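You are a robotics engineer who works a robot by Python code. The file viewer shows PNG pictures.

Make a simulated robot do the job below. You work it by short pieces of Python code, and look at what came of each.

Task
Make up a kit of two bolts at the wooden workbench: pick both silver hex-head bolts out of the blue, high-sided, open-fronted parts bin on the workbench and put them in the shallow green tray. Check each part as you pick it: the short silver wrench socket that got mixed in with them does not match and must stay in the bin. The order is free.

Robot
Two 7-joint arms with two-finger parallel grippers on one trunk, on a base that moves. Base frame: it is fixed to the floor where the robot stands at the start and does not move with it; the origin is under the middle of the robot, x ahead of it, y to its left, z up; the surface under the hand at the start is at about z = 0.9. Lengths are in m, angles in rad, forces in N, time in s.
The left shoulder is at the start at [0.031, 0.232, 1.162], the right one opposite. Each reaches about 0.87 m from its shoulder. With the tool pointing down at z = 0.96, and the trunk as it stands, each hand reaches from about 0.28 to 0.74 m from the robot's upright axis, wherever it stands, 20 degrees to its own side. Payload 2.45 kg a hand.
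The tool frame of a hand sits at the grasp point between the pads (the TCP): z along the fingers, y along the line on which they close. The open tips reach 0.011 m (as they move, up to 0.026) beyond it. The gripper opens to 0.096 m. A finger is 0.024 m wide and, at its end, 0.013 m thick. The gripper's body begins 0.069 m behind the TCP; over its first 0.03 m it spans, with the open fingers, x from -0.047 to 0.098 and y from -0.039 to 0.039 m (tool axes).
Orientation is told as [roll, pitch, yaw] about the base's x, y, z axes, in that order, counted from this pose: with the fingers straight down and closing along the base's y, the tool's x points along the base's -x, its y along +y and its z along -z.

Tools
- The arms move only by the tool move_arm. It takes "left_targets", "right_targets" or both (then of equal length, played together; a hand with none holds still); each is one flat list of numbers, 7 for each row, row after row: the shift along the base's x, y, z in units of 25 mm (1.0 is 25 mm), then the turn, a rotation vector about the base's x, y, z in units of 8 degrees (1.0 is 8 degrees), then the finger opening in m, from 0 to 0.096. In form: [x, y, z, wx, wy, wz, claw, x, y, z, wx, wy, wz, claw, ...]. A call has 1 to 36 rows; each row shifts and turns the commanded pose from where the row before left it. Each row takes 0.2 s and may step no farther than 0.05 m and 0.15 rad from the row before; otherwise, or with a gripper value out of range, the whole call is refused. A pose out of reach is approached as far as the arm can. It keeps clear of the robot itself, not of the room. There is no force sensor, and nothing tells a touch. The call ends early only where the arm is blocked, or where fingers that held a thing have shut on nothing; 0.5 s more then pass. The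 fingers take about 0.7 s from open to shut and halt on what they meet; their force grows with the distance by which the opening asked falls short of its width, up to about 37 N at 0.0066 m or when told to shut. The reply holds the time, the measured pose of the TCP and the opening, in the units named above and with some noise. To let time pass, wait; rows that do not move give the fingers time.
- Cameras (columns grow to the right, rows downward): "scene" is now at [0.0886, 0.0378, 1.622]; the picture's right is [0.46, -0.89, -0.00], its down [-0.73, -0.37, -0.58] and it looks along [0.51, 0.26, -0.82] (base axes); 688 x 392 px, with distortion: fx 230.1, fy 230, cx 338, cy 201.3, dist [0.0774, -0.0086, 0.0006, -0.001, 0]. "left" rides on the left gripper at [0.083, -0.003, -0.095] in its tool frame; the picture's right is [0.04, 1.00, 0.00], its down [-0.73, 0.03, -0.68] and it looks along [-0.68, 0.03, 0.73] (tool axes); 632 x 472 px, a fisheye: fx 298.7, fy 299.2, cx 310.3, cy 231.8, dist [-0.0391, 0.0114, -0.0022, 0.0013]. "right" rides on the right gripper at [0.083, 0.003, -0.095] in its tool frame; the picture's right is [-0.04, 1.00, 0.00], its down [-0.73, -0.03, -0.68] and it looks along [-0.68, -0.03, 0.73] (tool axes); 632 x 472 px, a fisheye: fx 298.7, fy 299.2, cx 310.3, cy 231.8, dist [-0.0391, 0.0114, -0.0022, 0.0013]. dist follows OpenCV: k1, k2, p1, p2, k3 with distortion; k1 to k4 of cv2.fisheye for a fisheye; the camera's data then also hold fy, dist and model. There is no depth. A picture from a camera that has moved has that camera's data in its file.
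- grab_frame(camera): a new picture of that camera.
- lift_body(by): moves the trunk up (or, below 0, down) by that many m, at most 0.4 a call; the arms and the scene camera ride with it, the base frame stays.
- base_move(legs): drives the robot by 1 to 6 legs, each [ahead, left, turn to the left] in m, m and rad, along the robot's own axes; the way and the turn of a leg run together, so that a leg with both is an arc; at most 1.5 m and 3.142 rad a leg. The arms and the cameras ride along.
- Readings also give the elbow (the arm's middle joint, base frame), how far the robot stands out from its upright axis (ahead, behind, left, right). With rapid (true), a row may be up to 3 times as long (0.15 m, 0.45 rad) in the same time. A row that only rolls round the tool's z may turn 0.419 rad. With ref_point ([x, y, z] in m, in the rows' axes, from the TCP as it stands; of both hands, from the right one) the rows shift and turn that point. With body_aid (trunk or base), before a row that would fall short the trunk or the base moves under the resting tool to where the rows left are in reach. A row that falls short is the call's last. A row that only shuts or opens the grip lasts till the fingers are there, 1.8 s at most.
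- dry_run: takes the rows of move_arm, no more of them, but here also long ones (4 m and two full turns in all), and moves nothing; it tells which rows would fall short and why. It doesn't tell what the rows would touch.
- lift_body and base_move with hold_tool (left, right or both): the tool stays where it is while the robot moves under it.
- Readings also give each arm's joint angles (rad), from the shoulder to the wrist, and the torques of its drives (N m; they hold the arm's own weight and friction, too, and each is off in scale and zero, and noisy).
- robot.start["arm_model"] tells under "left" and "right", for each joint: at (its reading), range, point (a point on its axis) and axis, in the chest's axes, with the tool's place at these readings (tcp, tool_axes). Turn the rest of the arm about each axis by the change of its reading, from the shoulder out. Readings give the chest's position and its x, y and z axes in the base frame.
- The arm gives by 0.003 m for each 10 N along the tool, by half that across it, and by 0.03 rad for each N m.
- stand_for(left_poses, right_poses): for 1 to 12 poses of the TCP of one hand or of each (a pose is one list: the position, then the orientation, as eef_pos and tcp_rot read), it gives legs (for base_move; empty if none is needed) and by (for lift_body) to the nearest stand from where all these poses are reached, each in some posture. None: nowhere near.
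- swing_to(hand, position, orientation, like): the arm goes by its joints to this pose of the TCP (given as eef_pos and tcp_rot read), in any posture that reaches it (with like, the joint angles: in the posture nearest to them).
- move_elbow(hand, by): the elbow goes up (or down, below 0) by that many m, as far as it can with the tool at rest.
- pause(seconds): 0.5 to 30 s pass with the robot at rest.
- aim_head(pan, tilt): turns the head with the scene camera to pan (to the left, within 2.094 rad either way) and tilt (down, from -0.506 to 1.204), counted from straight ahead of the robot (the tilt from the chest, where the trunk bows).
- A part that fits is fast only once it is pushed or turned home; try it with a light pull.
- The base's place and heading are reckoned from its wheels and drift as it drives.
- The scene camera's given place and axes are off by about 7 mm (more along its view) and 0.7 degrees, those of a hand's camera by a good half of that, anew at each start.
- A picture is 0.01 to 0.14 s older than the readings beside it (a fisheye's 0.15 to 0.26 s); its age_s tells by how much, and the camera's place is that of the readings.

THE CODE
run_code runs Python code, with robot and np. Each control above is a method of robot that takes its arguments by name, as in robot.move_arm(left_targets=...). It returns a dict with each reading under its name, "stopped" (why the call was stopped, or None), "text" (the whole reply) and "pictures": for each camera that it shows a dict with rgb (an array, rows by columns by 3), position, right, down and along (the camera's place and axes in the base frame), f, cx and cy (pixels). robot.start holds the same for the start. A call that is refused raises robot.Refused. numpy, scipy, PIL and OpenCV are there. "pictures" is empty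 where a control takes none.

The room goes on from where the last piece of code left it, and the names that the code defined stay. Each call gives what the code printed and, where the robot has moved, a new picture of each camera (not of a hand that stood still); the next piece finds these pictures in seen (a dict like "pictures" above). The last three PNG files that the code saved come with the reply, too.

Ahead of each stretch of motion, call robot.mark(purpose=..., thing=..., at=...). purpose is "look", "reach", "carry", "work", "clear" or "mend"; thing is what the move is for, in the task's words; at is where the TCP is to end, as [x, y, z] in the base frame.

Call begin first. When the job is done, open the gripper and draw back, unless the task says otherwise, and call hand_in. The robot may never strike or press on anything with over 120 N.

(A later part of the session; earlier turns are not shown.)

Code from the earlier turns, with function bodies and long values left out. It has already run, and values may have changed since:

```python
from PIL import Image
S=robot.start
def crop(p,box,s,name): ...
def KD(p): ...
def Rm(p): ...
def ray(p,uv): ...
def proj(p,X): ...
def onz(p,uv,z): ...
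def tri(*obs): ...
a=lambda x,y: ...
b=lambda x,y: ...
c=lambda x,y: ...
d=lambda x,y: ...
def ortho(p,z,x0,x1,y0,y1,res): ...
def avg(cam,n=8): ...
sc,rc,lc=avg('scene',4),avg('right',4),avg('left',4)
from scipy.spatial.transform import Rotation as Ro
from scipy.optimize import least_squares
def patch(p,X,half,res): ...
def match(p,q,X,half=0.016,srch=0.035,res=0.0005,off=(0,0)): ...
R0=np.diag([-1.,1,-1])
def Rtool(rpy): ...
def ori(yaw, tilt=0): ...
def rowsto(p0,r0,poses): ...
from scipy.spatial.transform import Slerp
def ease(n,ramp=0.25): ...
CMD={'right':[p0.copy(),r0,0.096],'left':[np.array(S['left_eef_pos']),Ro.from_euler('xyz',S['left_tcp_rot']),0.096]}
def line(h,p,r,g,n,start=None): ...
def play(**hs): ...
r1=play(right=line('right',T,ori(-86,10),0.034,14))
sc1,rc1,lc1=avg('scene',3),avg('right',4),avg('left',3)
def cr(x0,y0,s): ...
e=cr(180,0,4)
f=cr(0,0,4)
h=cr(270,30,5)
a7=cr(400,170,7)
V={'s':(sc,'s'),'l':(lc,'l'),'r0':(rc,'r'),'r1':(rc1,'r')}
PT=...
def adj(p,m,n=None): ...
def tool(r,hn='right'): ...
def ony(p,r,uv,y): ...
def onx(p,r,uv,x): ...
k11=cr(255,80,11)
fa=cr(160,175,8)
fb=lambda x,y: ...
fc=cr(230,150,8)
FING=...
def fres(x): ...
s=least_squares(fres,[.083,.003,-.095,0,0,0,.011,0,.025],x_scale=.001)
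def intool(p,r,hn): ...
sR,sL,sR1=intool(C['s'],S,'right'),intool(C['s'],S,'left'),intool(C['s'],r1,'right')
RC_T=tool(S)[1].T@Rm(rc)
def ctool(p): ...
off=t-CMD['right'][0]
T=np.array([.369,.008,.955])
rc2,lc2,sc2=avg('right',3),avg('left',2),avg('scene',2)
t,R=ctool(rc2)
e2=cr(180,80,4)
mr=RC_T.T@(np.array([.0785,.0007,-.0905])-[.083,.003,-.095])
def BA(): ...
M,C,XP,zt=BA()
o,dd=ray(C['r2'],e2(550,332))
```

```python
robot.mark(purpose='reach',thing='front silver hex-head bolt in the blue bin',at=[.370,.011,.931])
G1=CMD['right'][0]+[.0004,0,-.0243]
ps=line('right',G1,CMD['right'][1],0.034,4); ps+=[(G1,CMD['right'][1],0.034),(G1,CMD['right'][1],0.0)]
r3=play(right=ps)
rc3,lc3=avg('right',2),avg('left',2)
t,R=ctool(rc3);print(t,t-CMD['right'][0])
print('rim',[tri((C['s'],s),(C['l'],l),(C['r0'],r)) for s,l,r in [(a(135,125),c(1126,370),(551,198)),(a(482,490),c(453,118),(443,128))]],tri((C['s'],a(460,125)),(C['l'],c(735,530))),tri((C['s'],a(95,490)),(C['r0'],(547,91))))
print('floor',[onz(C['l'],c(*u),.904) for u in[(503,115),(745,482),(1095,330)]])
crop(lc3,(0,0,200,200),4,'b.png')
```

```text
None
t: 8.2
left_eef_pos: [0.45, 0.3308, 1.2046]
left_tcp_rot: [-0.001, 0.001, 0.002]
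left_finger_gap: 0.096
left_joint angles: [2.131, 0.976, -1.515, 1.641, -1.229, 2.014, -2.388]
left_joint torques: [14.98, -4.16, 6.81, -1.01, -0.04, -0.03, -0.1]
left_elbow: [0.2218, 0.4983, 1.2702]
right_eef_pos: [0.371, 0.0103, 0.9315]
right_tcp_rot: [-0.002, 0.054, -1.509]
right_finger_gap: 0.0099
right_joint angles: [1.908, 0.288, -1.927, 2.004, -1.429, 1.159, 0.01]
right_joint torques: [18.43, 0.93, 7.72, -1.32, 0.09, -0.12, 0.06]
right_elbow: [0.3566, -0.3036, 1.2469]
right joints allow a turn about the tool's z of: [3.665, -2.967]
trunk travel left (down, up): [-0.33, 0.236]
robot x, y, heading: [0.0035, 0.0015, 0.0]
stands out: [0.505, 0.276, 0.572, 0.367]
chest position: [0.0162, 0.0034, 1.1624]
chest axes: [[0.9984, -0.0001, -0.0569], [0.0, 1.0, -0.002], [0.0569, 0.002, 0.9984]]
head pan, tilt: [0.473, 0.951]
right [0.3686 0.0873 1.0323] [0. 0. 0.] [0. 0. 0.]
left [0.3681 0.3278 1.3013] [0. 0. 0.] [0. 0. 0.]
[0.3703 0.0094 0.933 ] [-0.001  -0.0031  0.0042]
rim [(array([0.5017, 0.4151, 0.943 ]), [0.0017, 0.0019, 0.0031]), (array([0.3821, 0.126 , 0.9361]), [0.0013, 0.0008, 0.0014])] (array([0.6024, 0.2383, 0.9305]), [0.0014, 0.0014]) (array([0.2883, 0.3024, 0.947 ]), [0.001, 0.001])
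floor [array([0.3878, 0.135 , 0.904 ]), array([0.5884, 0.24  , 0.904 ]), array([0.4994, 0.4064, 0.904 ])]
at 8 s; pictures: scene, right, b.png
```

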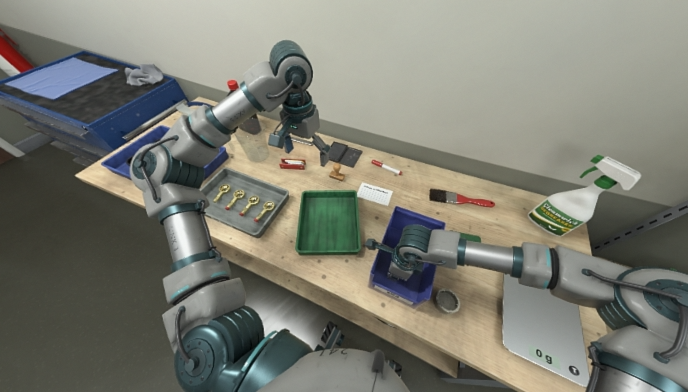

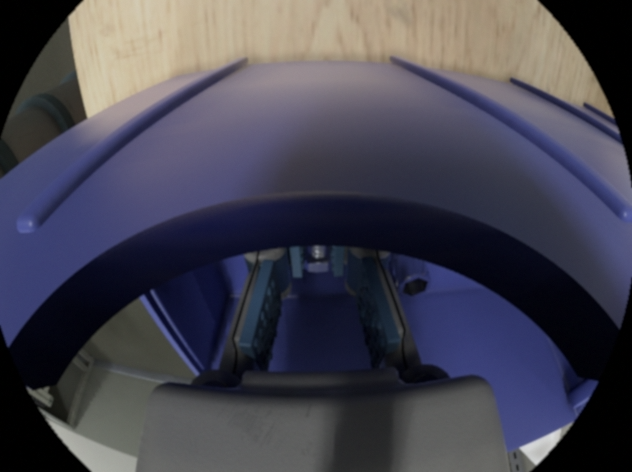

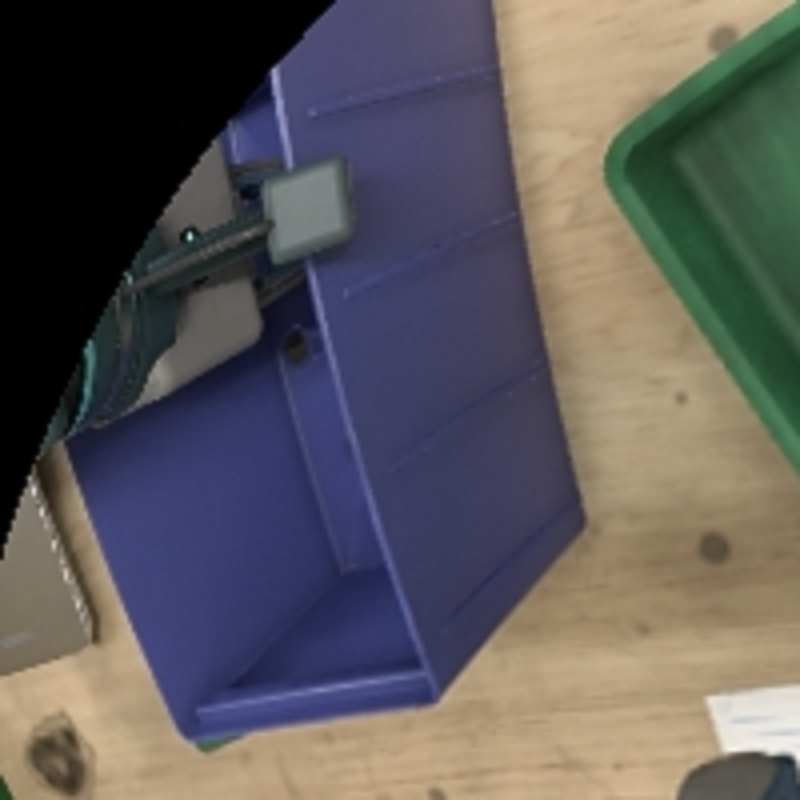

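```python
def curve(pts,rad,n,r0_,r1_,g0,g1,ramp=.22):
    pts=[np.array(p,float) for p in pts];D=[pts[0]]
    for i in range(1,len(pts)-1):
        u=pts[i-1]-pts[i];w=pts[i+1]-pts[i];ra,rb=rad[i-1]
        A=pts[i]+u/np.linalg.norm(u)*ra;B=pts[i]+w/np.linalg.norm(w)*rb
        D+=[(1-t)**2*A+2*t*(1-t)*pts[i]+t*t*B for t in np.linspace(0,1,30)]
    D=np.array(D+[pts[-1]]);L=np.r_[0,np.cumsum(np.linalg.norm(np.diff(D,axis=0),axis=1))]
    sl=Slerp([0,1],Ro.concatenate([r0_,r1_]))
    return [(np.array([np.interp(k*L[-1],L,D[:,j]) for j in range(3)]),sl(min(k,1)),float(g0+(g1-g0)*min(k,1))) for k in ease(n,ramp)]
O=CMD['right'][1]
D1=np.array([.395,.248,G1[2]+.0015])
carry=curve([G1,[G1[0],G1[1],1.09],[D1[0],D1[1],1.09],D1],[(.05,.05),(.12,.10)],20,O,O,0,0)
lf=line('left',CMD['left'][0]+[0,.11,0],CMD['left'][1],.096,10);lf+=[lf[-1]]*10
print(np.array([p for p,_,_ in carry]))
print(robot.dry_run(right_targets=rowsto(G1,O,carry),left_targets=rowsto(*CMD['left'][:2],lf))['text'])
for D2 in ([.45,.245],[.445,.235]):
    print(robot.dry_run(right_targets=rowsto(G1,O,[([.47,.016,1.09],O,0),([D2[0],.14,1.09],O,0),(D2+[1.0],O,0),(D2+[.93],O,0),(D2+[1.03],O,0)]))['text'])
```

```text
[[0.3713 0.0125 0.9341]
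 [0.3713 0.0125 0.9492]
 [0.3713 0.0125 0.9722]
 [0.3713 0.0125 1.0002]
 [0.3713 0.0125 1.0298]
 [0.3715 0.0148 1.0591]
 [0.3732 0.0314 1.0826]
 [0.376  0.0596 1.09  ]
 [0.379  0.089  1.09  ]
 [0.382  0.1184 1.09  ]
 [0.3849 0.1478 1.0893]
 [0.3878 0.1768 1.0848]
 [0.3906 0.2043 1.0744]
 [0.3929 0.2272 1.0561]
 [0.3944 0.2417 1.0306]
 [0.395  0.2475 1.0017]
 [0.395  0.248  0.9737]
 [0.395  0.248  0.9507]
 [0.395  0.248  0.9356]
 [0.395  0.248  0.9303]]
every row is in reach
right hand would fall short: row 3, 4, 5 (row 3: the arm would meet the other arm; short by 0.013 m and 0.0 rad; no clear posture reaches the last pose from here; it does with the base 0.1 m ahead and 0.0 to the left; it does with the tool turned by [0.262, 0.017, 0.0] rad about the base axes; with body_aid the robot looks for a place from which the rows are in reach)
right hand would fall short: row 5 (row 5: the arm would meet the other arm; short by 0.015 m and 0.0 rad; the last pose is in reach with the trunk moved by -0.05 m; with body_aid the robot looks for a place from which the rows are in reach)
at 8 s; pictures: scene
```

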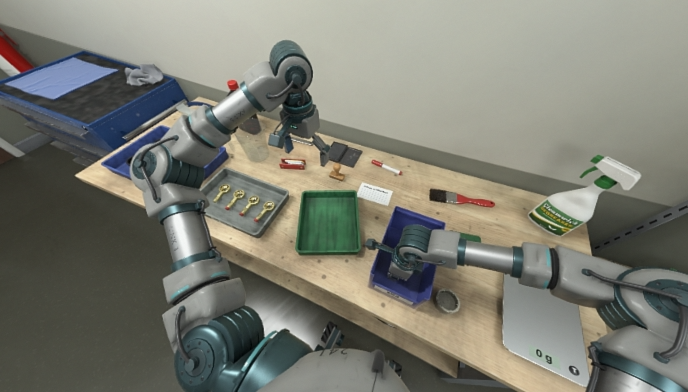

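```python
robot.mark(purpose='carry',thing='first silver hex-head bolt, to the green tray',at=[.394,.246,.933])
r4=play(right=carry,left=lf)
rc4,lc4=avg('right',3),avg('left',2)
t,R=ctool(rc4);print(t,t-CMD['right'][0])
crop(rc4,(220,110,420,310),5,'a.png')
u=proj(adj(lc4,M['l']),[.394,.24,.91])[0].astype(int);print(u)
crop(lc4,(u[0]-70,u[1]-60,u[0]+70,u[1]+70),7,'b.png')
```

```text
None
t: 13.3
left_eef_pos: [0.4514, 0.4393, 1.2065]
left_tcp_rot: [-0.001, 0.001, 0.002]
left_finger_gap: 0.096
left_joint angles: [2.297, 1.1, -1.74, 1.491, -1.293, 2.021, -2.71]
left_joint torques: [13.88, -7.61, 6.73, -0.58, -0.02, 0.01, -0.04]
left_elbow: [0.1779, 0.5249, 1.2739]
right_eef_pos: [0.3945, 0.2463, 0.933]
right_tcp_rot: [-0.002, 0.054, -1.509]
right_finger_gap: 0.0
right_joint angles: [1.831, -0.396, -1.874, 1.152, -1.225, 1.253, -0.161]
right_joint torques: [18.48, 3.07, 6.91, -3.4, 0.18, -0.1, 0.02]
right_elbow: [0.3316, -0.0717, 1.2164]
left joints allow a turn about the tool's z of: [0.175, -5.76]
right joints allow a turn about the tool's z of: [3.142, -2.793]
trunk travel left (down, up): [-0.33, 0.236]
robot x, y, heading: [0.0035, 0.0015, 0.0]
stands out: [0.502, 0.276, 0.596, 0.301]
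chest position: [0.0166, 0.0043, 1.1612]
chest axes: [[0.9984, -0.0002, -0.0572], [0.0, 1.0, -0.0042], [0.0572, 0.0042, 0.9984]]
head pan, tilt: [0.473, 0.951]
right [0.393  0.3231 1.0348] [0. 0. 0.] [0. 0. 0.]
left [0.3663 0.4363 1.3009] [0. 0. 0.] [0. 0. 0.]
[0.3945 0.2452 0.9355] [-0.0005 -0.0028  0.0052]
[163  44]
at 13 s; pictures: scene, right, left, a.png, b.png
```

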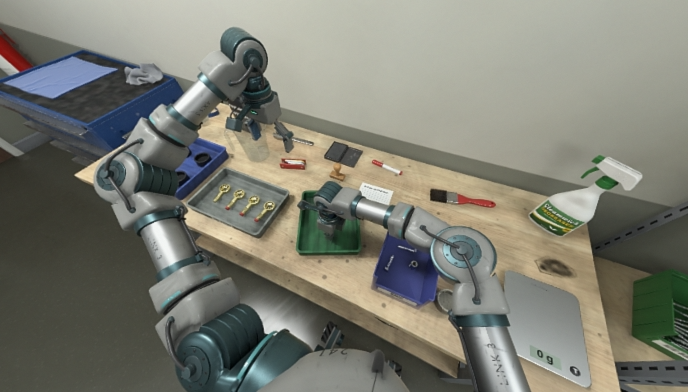

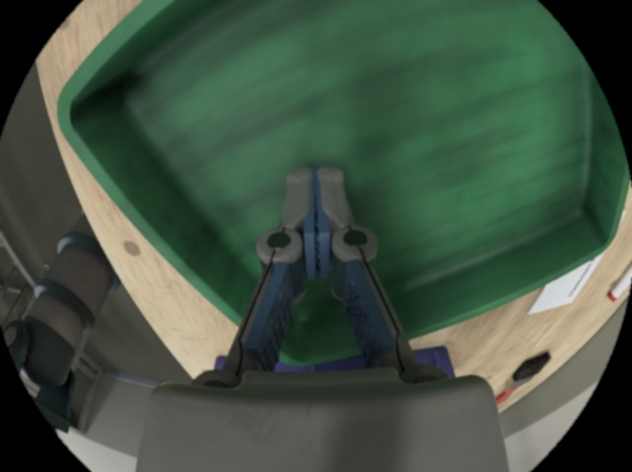

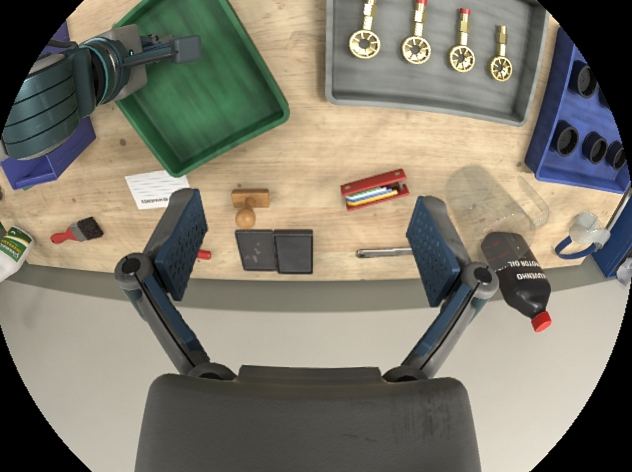

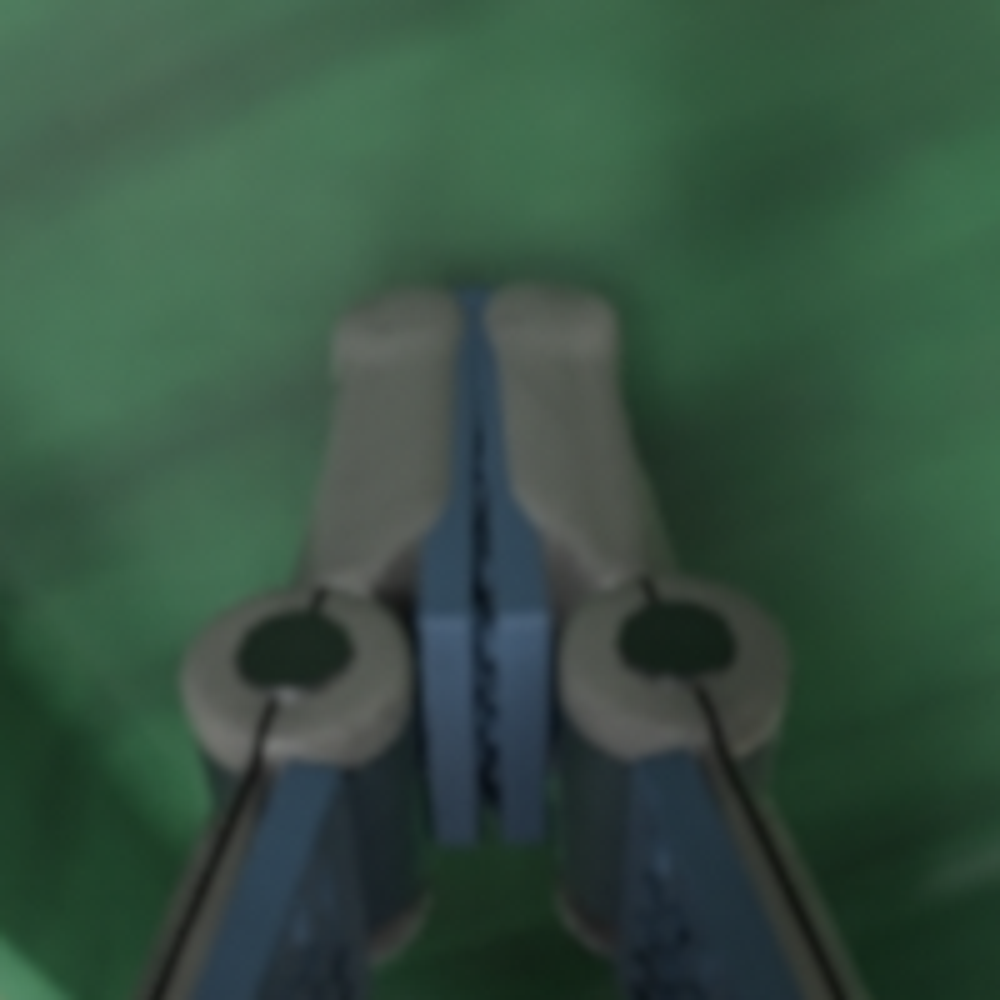

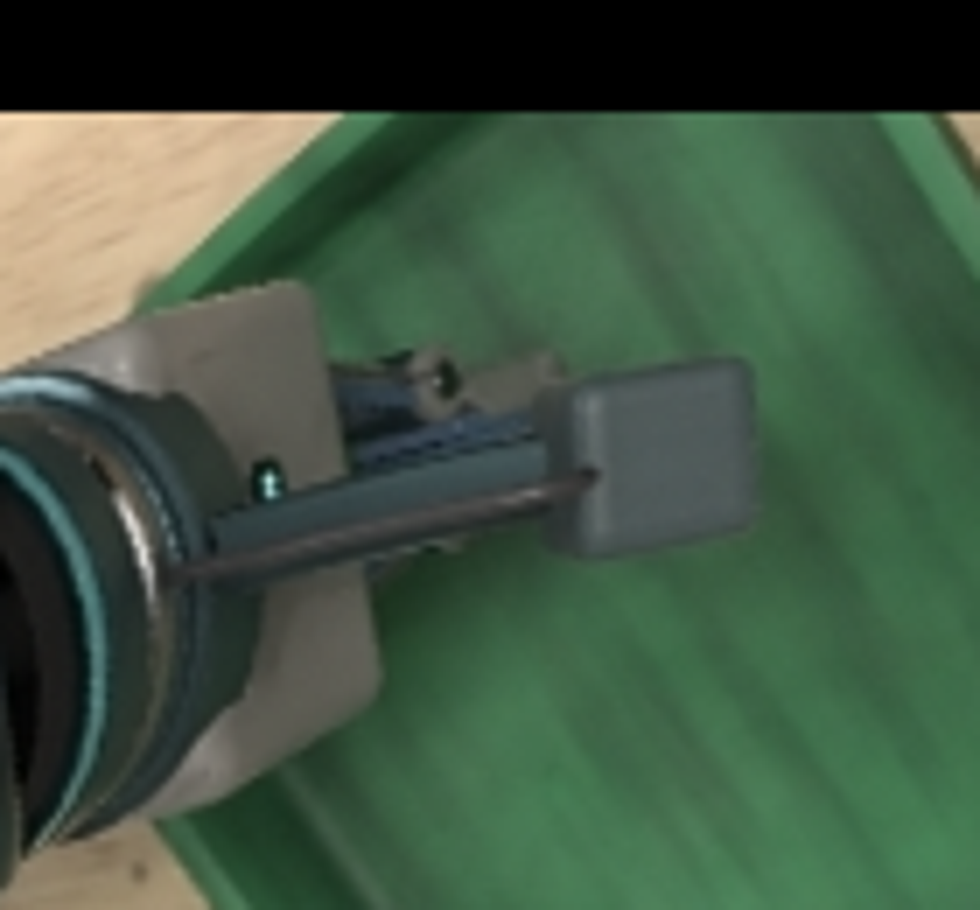

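```python
sc4=avg('scene',6)
crop(sc4,(355,195,455,315),9,'a.png');crop(sc,(355,195,455,315),9,'b.png')
Image.fromarray(np.hstack([np.array(Image.open('a.png')),np.array(Image.open('b.png'))])).save('a.png')
S4=adj(sc4,M['s'])
ims=[ortho(p,0.911,0.27,0.57,-0.12,0.13,0.0004) for p in (S4,C['s'])]
Image.fromarray(np.hstack(ims)).save('b.png')
crop(rc3,(260,220,440,320),7,'c.png')
```

```text
scene [0.089  0.0421 1.6212] [0. 0. 0.] [0. 0. 0.]
at 13 s; pictures: a.png, b.png, c.png
```

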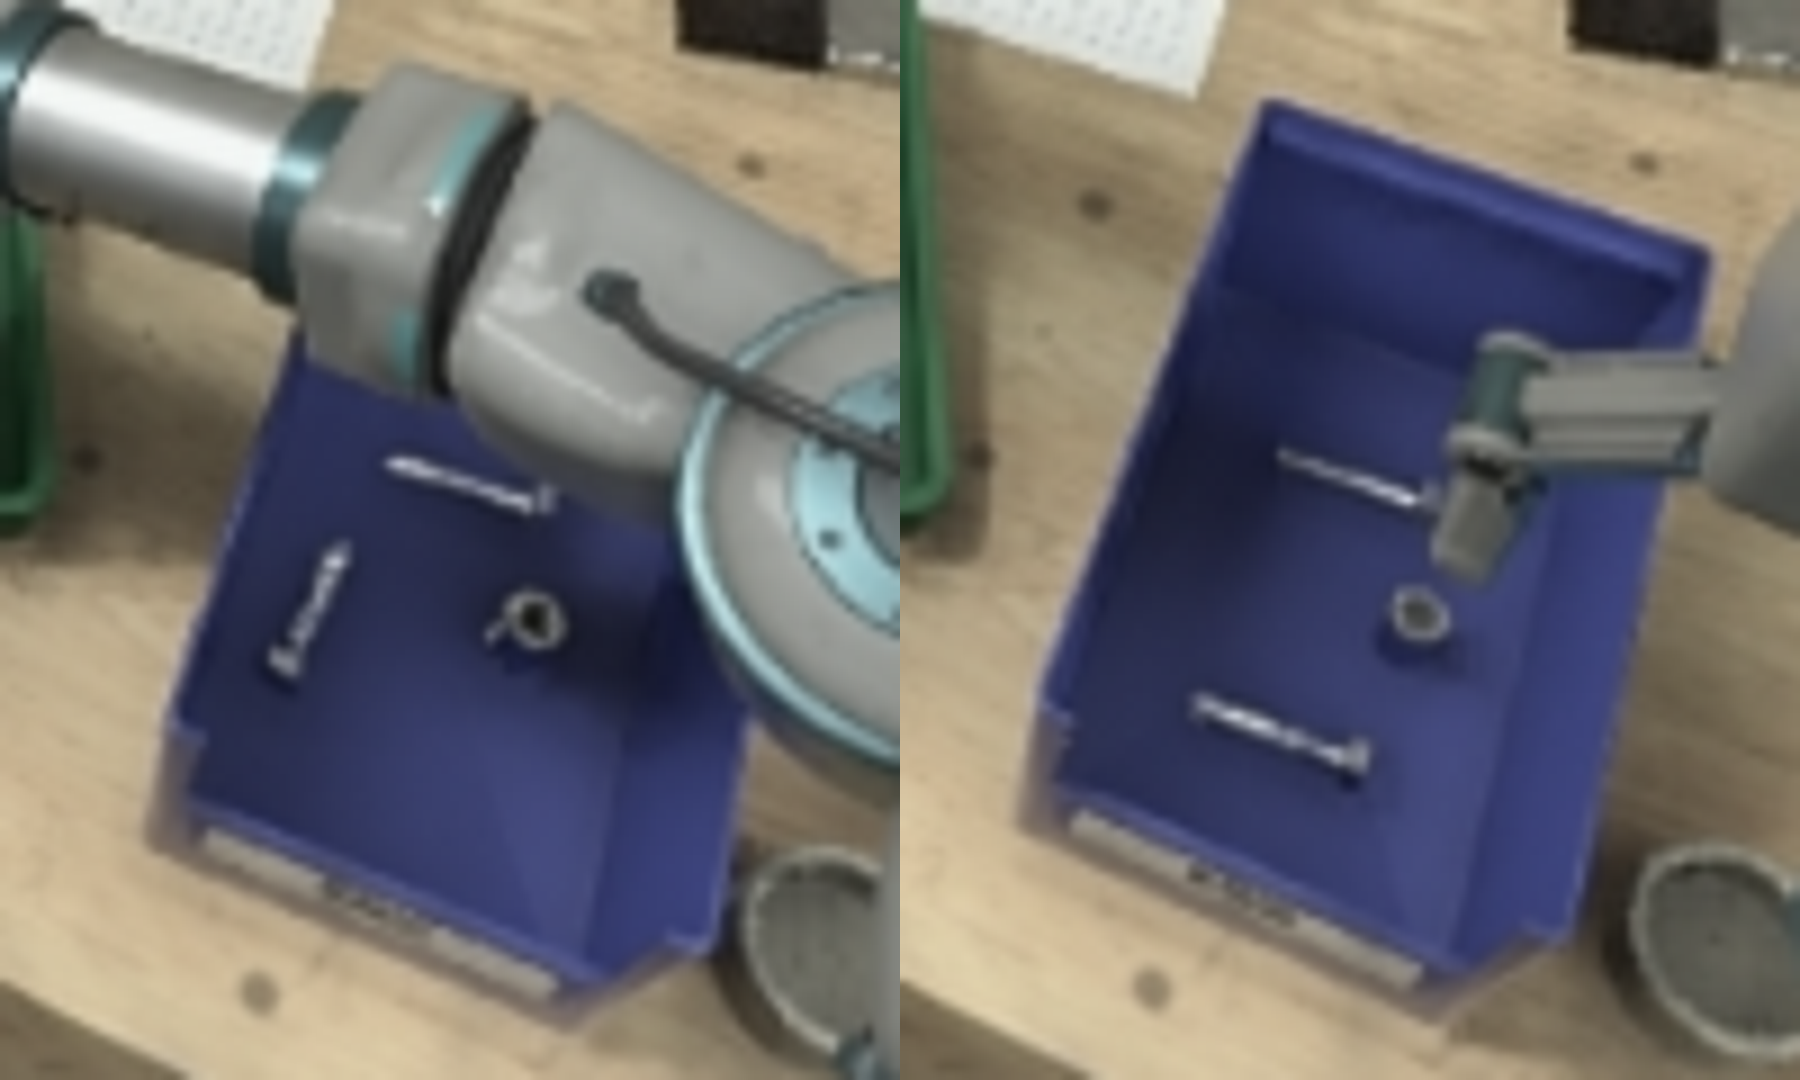

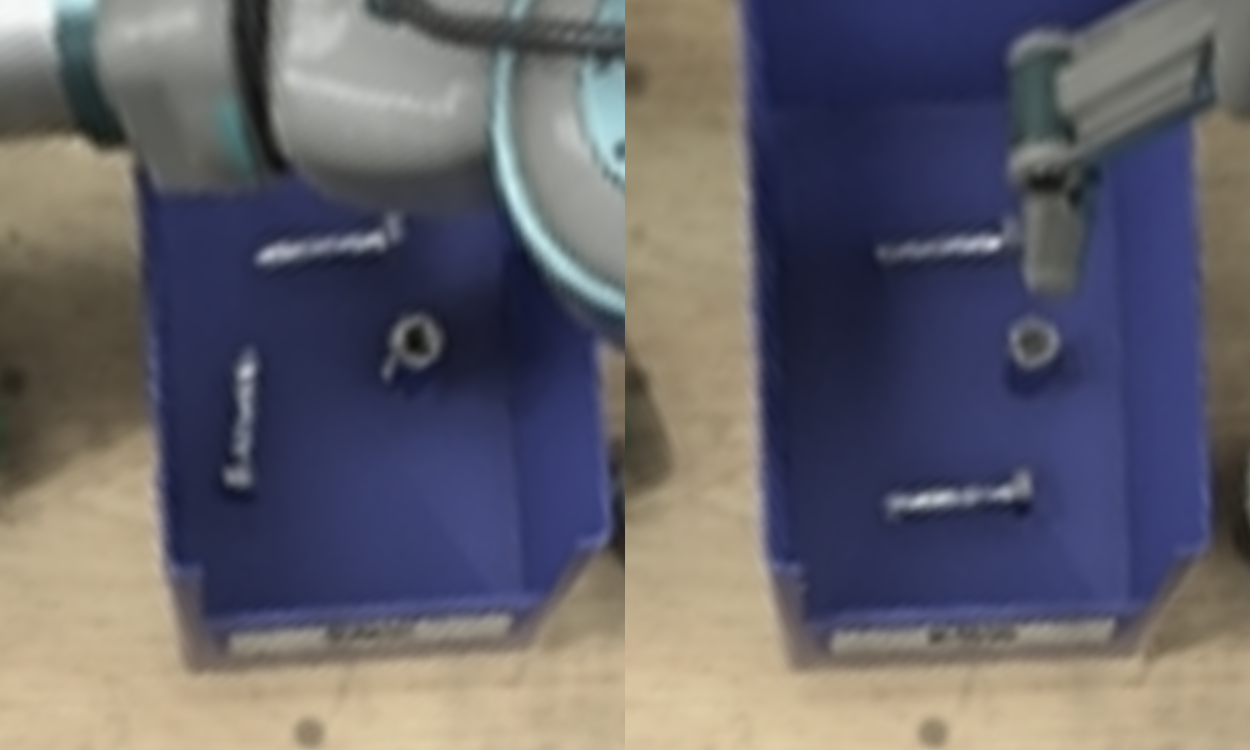

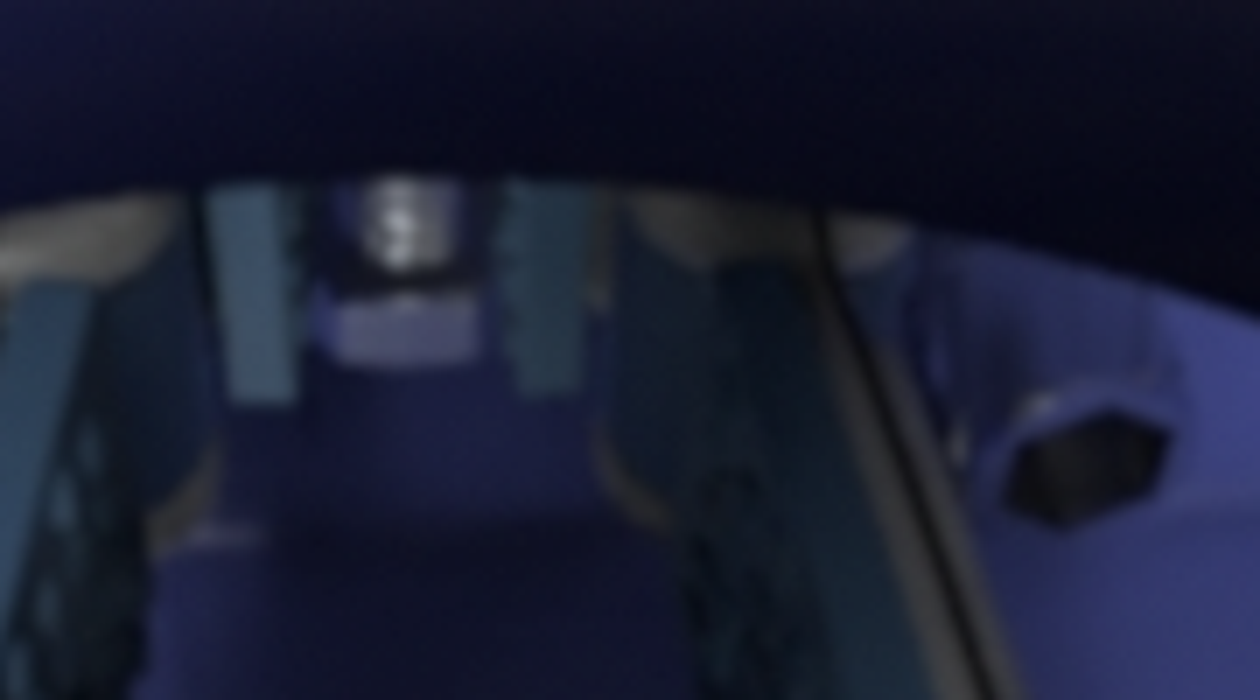

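```python
def ori3(yaw,roll=0,pitch=0): return Ro.from_euler('xyz',[roll,pitch,yaw],degrees=True)
O1=ori3(-4,6,0)
q=CMD['right'][0];T=np.array([.400,.022,.99])
back=curve([q,[q[0],q[1],1.09],[T[0],T[1],1.09],T],[(.11,.12),(.05,.05)],19,CMD['right'][1],O1,0,.03)
# finish the turn and the opening before the fingers enter the bin
sl=Slerp([0,1],Ro.concatenate([CMD['right'][1],O1]));kk=np.r_[0,ease(14),np.ones(4)]
back=[(p,sl(min(k,1)),0.0 if i<2 else .03) for i,((p,_,_),k) in enumerate(zip(back,kk))]
print(np.array([p for p,_,_ in back]))
dr=robot.dry_run(right_targets=rowsto(*CMD['right'][:2],back))['text'];print(dr)
if dr.startswith('every'):
    robot.mark(purpose='mend',thing='silver hex-head bolt that slipped back into the blue bin',at=[.400,.029,.929])
    r5=play(right=back)
    rc5=avg('right',3);t,R=ctool(rc5);print(t,t-CMD['right'][0])
    crop(rc5,(150,0,560,400),3,'a.png')
    Image.fromarray(ortho(adj(rc5,M['r']),0.910,0.33,0.55,-0.09,0.09,0.0002)).save('b.png')
```

```text
[[0.395  0.248  0.9353]
 [0.395  0.248  0.9494]
 [0.395  0.248  0.9708]
 [0.395  0.2472 0.9964]
 [0.3951 0.2424 1.0224]
 [0.3954 0.2315 1.0464]
 [0.3958 0.2138 1.066 ]
 [0.3963 0.191  1.0794]
 [0.3968 0.1657 1.0868]
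 [0.3974 0.1394 1.0897]
 [0.398  0.1129 1.09  ]
 [0.3986 0.0864 1.09  ]
 [0.3992 0.06   1.0892]
 [0.3997 0.036  1.0789]
 [0.4    0.0235 1.056 ]
 [0.4    0.022  1.0305]
 [0.4    0.022  1.0091]
 [0.4    0.022  0.9949]
 [0.4    0.022  0.99  ]]
every row is in reach
None
t: 17.4
left_eef_pos: [0.4518, 0.4393, 1.2061]
left_tcp_rot: [-0.001, 0.001, 0.002]
left_finger_gap: 0.096
left_joint angles: [2.295, 1.105, -1.742, 1.491, -1.295, 2.018, -2.717]
left_joint torques: [14.15, -7.82, 6.98, -0.87, -0.01, 0.05, -0.04]
left_elbow: [0.1756, 0.5244, 1.2678]
right_eef_pos: [0.3997, 0.0199, 0.9923]
right_tcp_rot: [0.108, 0.003, -0.07]
right_finger_gap: 0.0301
right_joint angles: [1.819, 0.344, -1.667, 1.916, -1.415, 1.372, -1.517]
right_joint torques: [19.35, 0.23, 8.72, -1.68, 0.03, -0.22, -0.01]
right_elbow: [0.3596, -0.3225, 1.2235]
right joints allow a turn about the tool's z of: [5.236, -1.396]
trunk travel left (down, up): [-0.33, 0.236]
robot x, y, heading: [0.0035, 0.0015, 0.0]
stands out: [0.502, 0.276, 0.595, 0.375]
chest position: [0.0147, 0.0031, 1.1633]
chest axes: [[0.9984, -0.0002, -0.0569], [0.0001, 1.0, -0.0024], [0.0569, 0.0024, 0.9984]]
head pan, tilt: [0.473, 0.951]
right [0.3166 0.0181 1.0886] [0. 0. 0.] [0. 0. 0.]
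[0.3996 0.0195 0.9936] [-0.0004 -0.0025  0.0036]
at 17 s; pictures: scene, right, a.png, b.png
```

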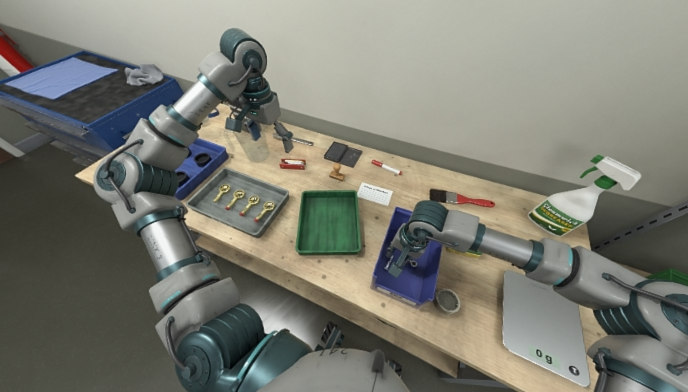

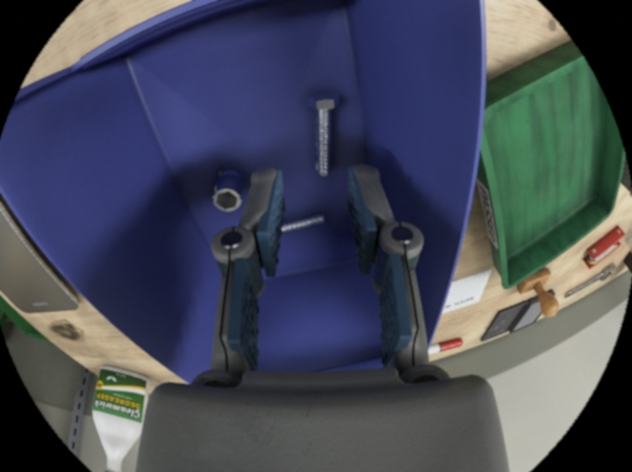

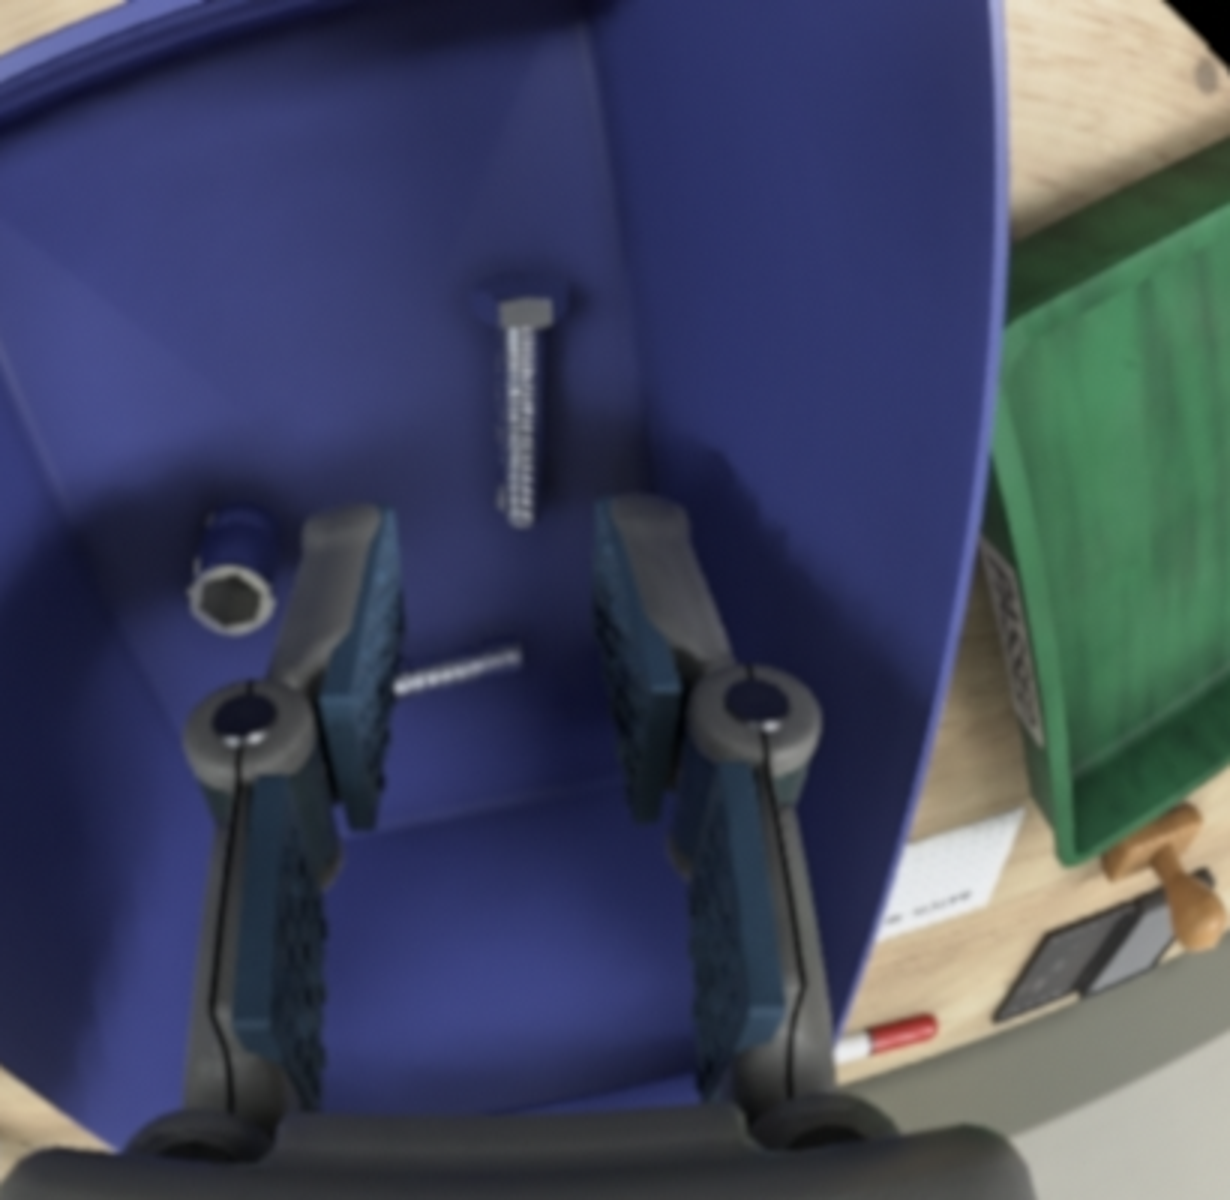

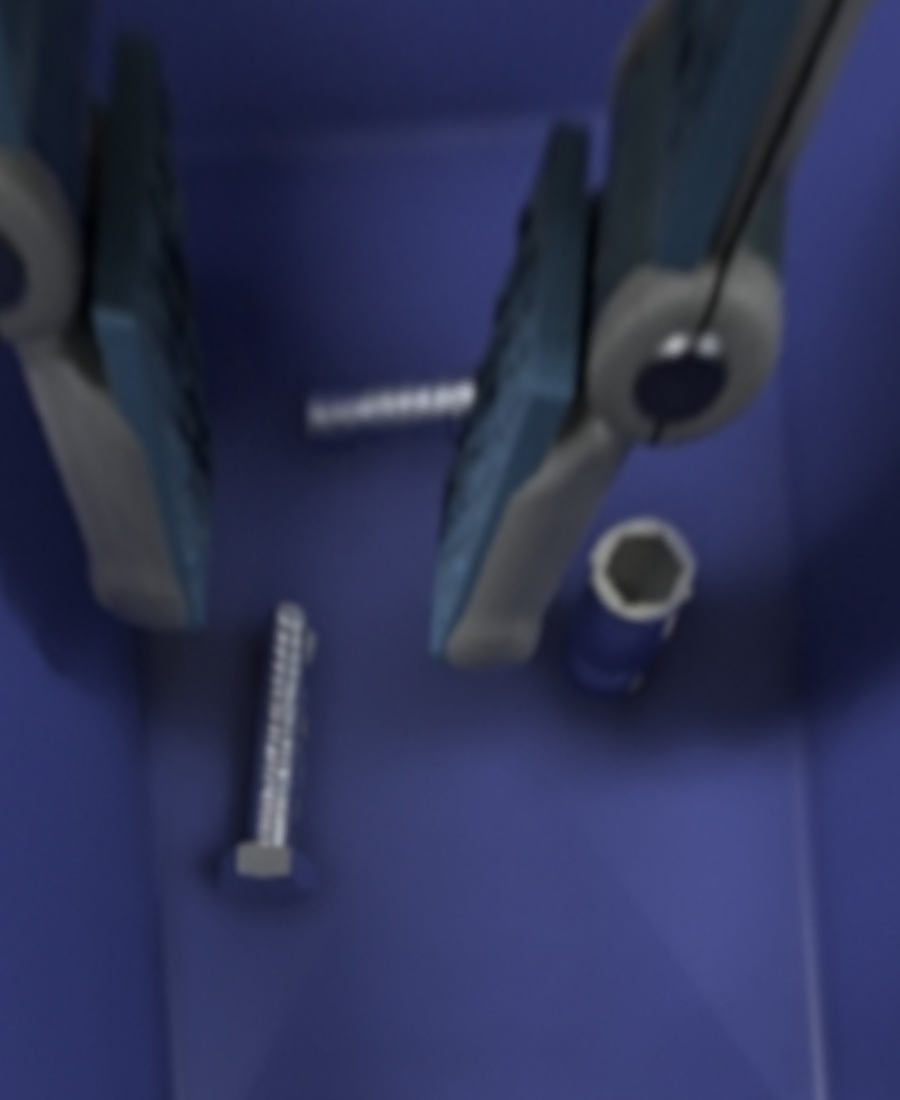

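```python
R5=adj(rc5,M['r']);e5=cr(150,0,3)
H=onz(R5,e5(526,314),.920);Tp=onz(R5,e5(517,522),.910);print(H,Tp,np.degrees(np.arctan2(*(Tp-H)[[1,0]])),np.linalg.norm(Tp-H))
print('flat',[onz(R5,e5(*u),.920) for u in[(500,314),(552,314),(526,298),(526,329)]])
print('rim in',[onz(R5,e5(*u),1.025) for u in[(990,50),(992,250),(975,520),(925,720),(870,920),(835,1020)]])
print('floor edge',[onz(R5,e5(*u),.903) for u in[(592,50),(615,220),(645,420)]])
print('sock',onz(R5,e5(232,598),.932),'b2tip',onz(R5,e5(521,657),.911))
print('knot',onz(R5,e5(1207,75),zt),XP['T_knot5'],'paper',onz(R5,e5(1025,810),zt))
```

```text
[0.375  0.0362 0.92  ] [0.4277 0.0311 0.91  ] -5.523814659532516 0.05389888024804877
flat [array([0.3743, 0.0313, 0.92  ]), array([0.3756, 0.0412, 0.92  ]), array([0.3717, 0.0365, 0.92  ]), array([0.3781, 0.0359, 0.92  ])]
rim in [array([0.3197, 0.0595, 1.025 ]), array([0.3362, 0.0608, 1.025 ]), array([0.3621, 0.0637, 1.025 ]), array([0.3879, 0.064 , 1.025 ]), array([0.4288, 0.0668, 1.025 ]), array([0.4623, 0.0689, 1.025 ])]
floor edge [array([0.3242, 0.0566, 0.903 ]), array([0.3614, 0.0585, 0.903 ]), array([0.4092, 0.0633, 0.903 ])]
sock [ 0.421  -0.0311  0.932 ] b2tip [0.4668 0.0286 0.911 ]
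knot [0.308  0.2311 0.9007] [0.3084 0.2351 0.9008] paper [0.5993 0.2383 0.9007]
at 17 s; pictures: none, as the robot has not moved
```

```python
off=t-CMD['right'][0]
O1=ori3(-5,6,0)
G1=np.array([.398,.0262,.930])-off
r6=play(right=line('right',G1,O1,.03,6))
rc6=avg('right',3);t,R=ctool(rc6);print(t,t-CMD['right'][0])
crop(rc6,(200,90,460,300),5,'a.png')
R6=adj(rc6,M['r']);print(proj(R6,H))
```

```text
None
t: 19.1
left_eef_pos: [0.4512, 0.4389, 1.2066]
left_tcp_rot: [-0.001, 0.001, 0.002]
left_finger_gap: 0.096
left_joint angles: [2.293, 1.103, -1.744, 1.491, -1.295, 2.018, -2.717]
left_joint torques: [13.27, -7.53, 6.47, -0.88, -0.07, -0.08, -0.09]
left_elbow: [0.1755, 0.5272, 1.2712]
right_eef_pos: [0.3979, 0.0277, 0.9315]
right_tcp_rot: [0.103, -0.002, -0.087]
right_finger_gap: 0.0301
right_joint angles: [1.723, 0.312, -1.745, 1.909, -1.545, 1.299, -1.466]
right_joint torques: [16.16, -0.89, 6.14, -0.89, 0.09, -0.46, 0.03]
right_elbow: [0.3687, -0.3093, 1.19]
right joints allow a turn about the tool's z of: [4.538, -1.396]
trunk travel left (down, up): [-0.33, 0.236]
robot x, y, heading: [0.0036, 0.0015, 0.0]
stands out: [0.501, 0.276, 0.595, 0.367]
chest position: [0.0135, 0.0025, 1.1625]
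chest axes: [[0.9984, -0.0002, -0.056], [0.0, 1.0, -0.0022], [0.056, 0.0022, 0.9984]]
head pan, tilt: [0.473, 0.951]
right [0.3153 0.0284 1.0283] [0. 0. 0.] [0. 0. 0.]
[0.3988 0.0279 0.9337] [ 0.0004 -0.0009  0.0073]
[[326.0574 153.465 ]]
at 19 s; pictures: scene, right, a.png
```

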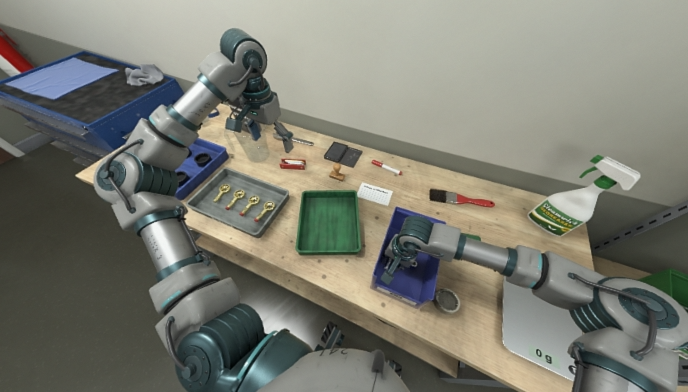

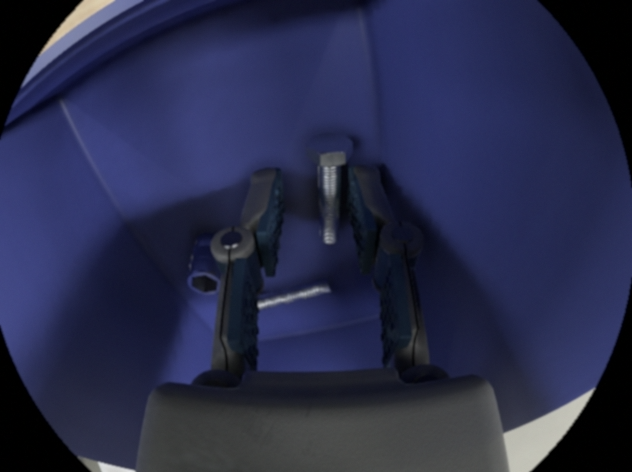

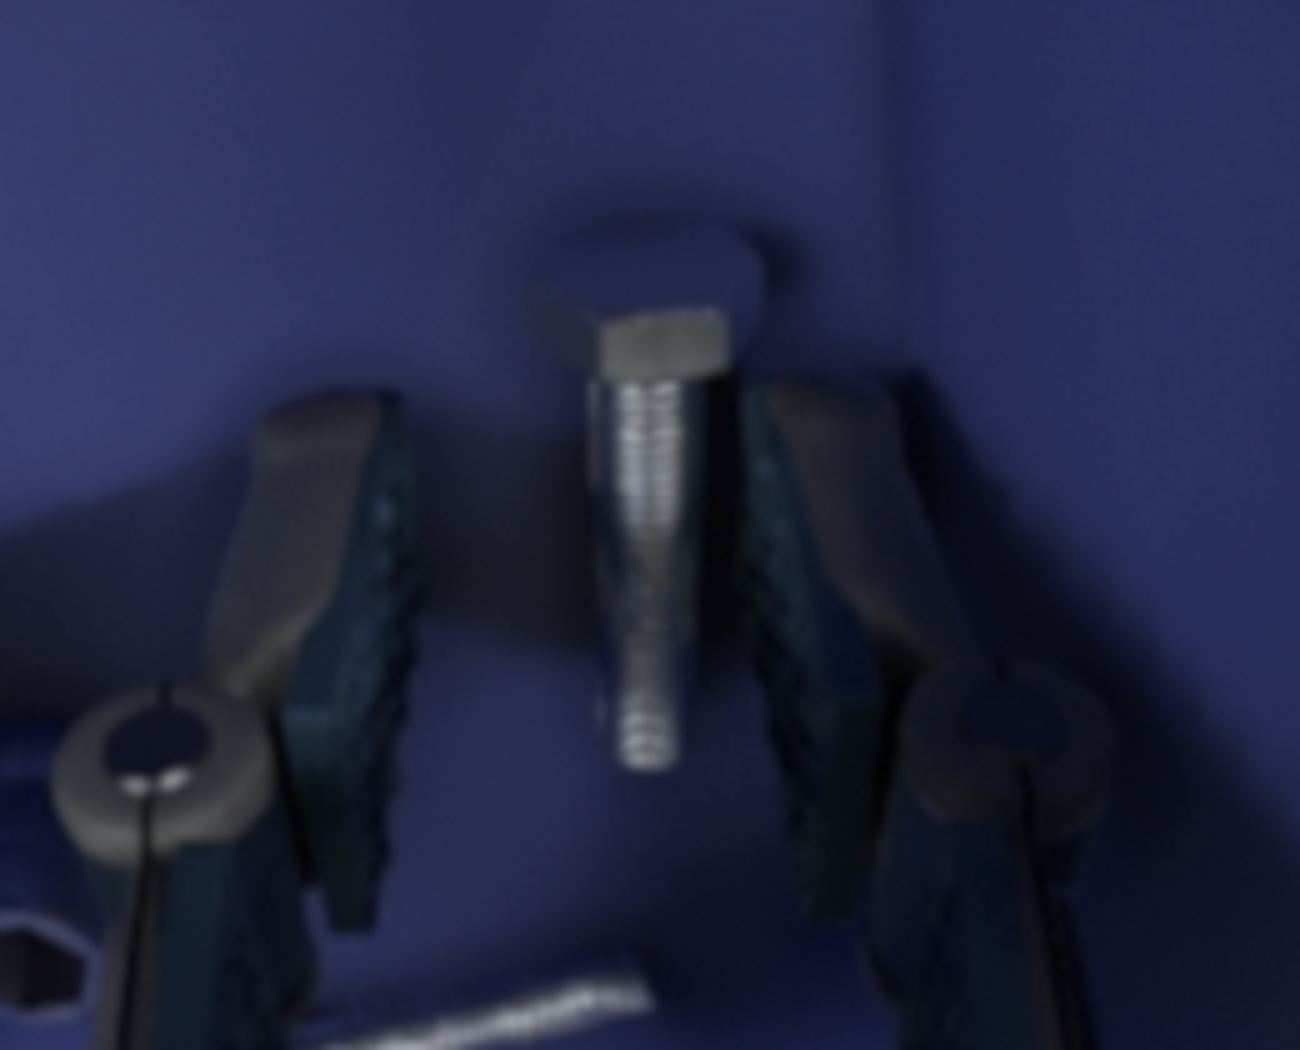

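```python
print(tri((R5,e5(526,314)),(R6,cr(200,90,5)(664,346))))
G1=G1+[0,0,.003]
r7=play(right=[(G1,O1,.03),(G1,O1,0.0)])
rc7=avg('right',3);t,R=ctool(rc7);print(t,t-CMD['right'][0])
def bright(p,g=.6):
    q=dict(p);q['rgb']=(255*(p['rgb']/255.)**g).astype(np.uint8);return q
crop(bright(rc7),(230,110,410,300),6,'a.png')
```

```text
(array([0.3713, 0.0359, 0.9314]), [0.0012, 0.0012])
None
t: 20.0
left_eef_pos: [0.4517, 0.4393, 1.2063]
left_tcp_rot: [-0.001, 0.001, 0.002]
left_finger_gap: 0.096
left_joint angles: [2.295, 1.103, -1.742, 1.491, -1.295, 2.018, -2.717]
left_joint torques: [13.94, -6.84, 6.92, -0.28, 0.0, 0.07, 0.01]
left_elbow: [0.1758, 0.5269, 1.2694]
right_eef_pos: [0.3982, 0.0275, 0.9306]
right_tcp_rot: [0.099, 0.001, -0.088]
right_finger_gap: 0.0097
right_joint angles: [1.724, 0.311, -1.745, 1.911, -1.543, 1.302, -1.464]
right_joint torques: [20.1, 0.16, 8.81, -0.48, 0.14, -0.3, 0.14]
right_elbow: [0.3654, -0.3075, 1.1912]
right joints allow a turn about the tool's z of: [4.538, -1.396]
trunk travel left (down, up): [-0.33, 0.236]
robot x, y, heading: [0.0035, 0.0015, 0.0]
stands out: [0.502, 0.276, 0.595, 0.366]
chest position: [0.014, 0.0028, 1.1623]
chest axes: [[0.9984, -0.0001, -0.0567], [0.0, 1.0, -0.0023], [0.0567, 0.0023, 0.9984]]
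head pan, tilt: [0.473, 0.951]
right [0.3137 0.0263 1.0284] [0. 0. 0.] [0. 0. 0.]
[0.397  0.0255 0.9336] [-0.0014 -0.0032  0.0042]
at 20 s; pictures: scene, right, a.png
```

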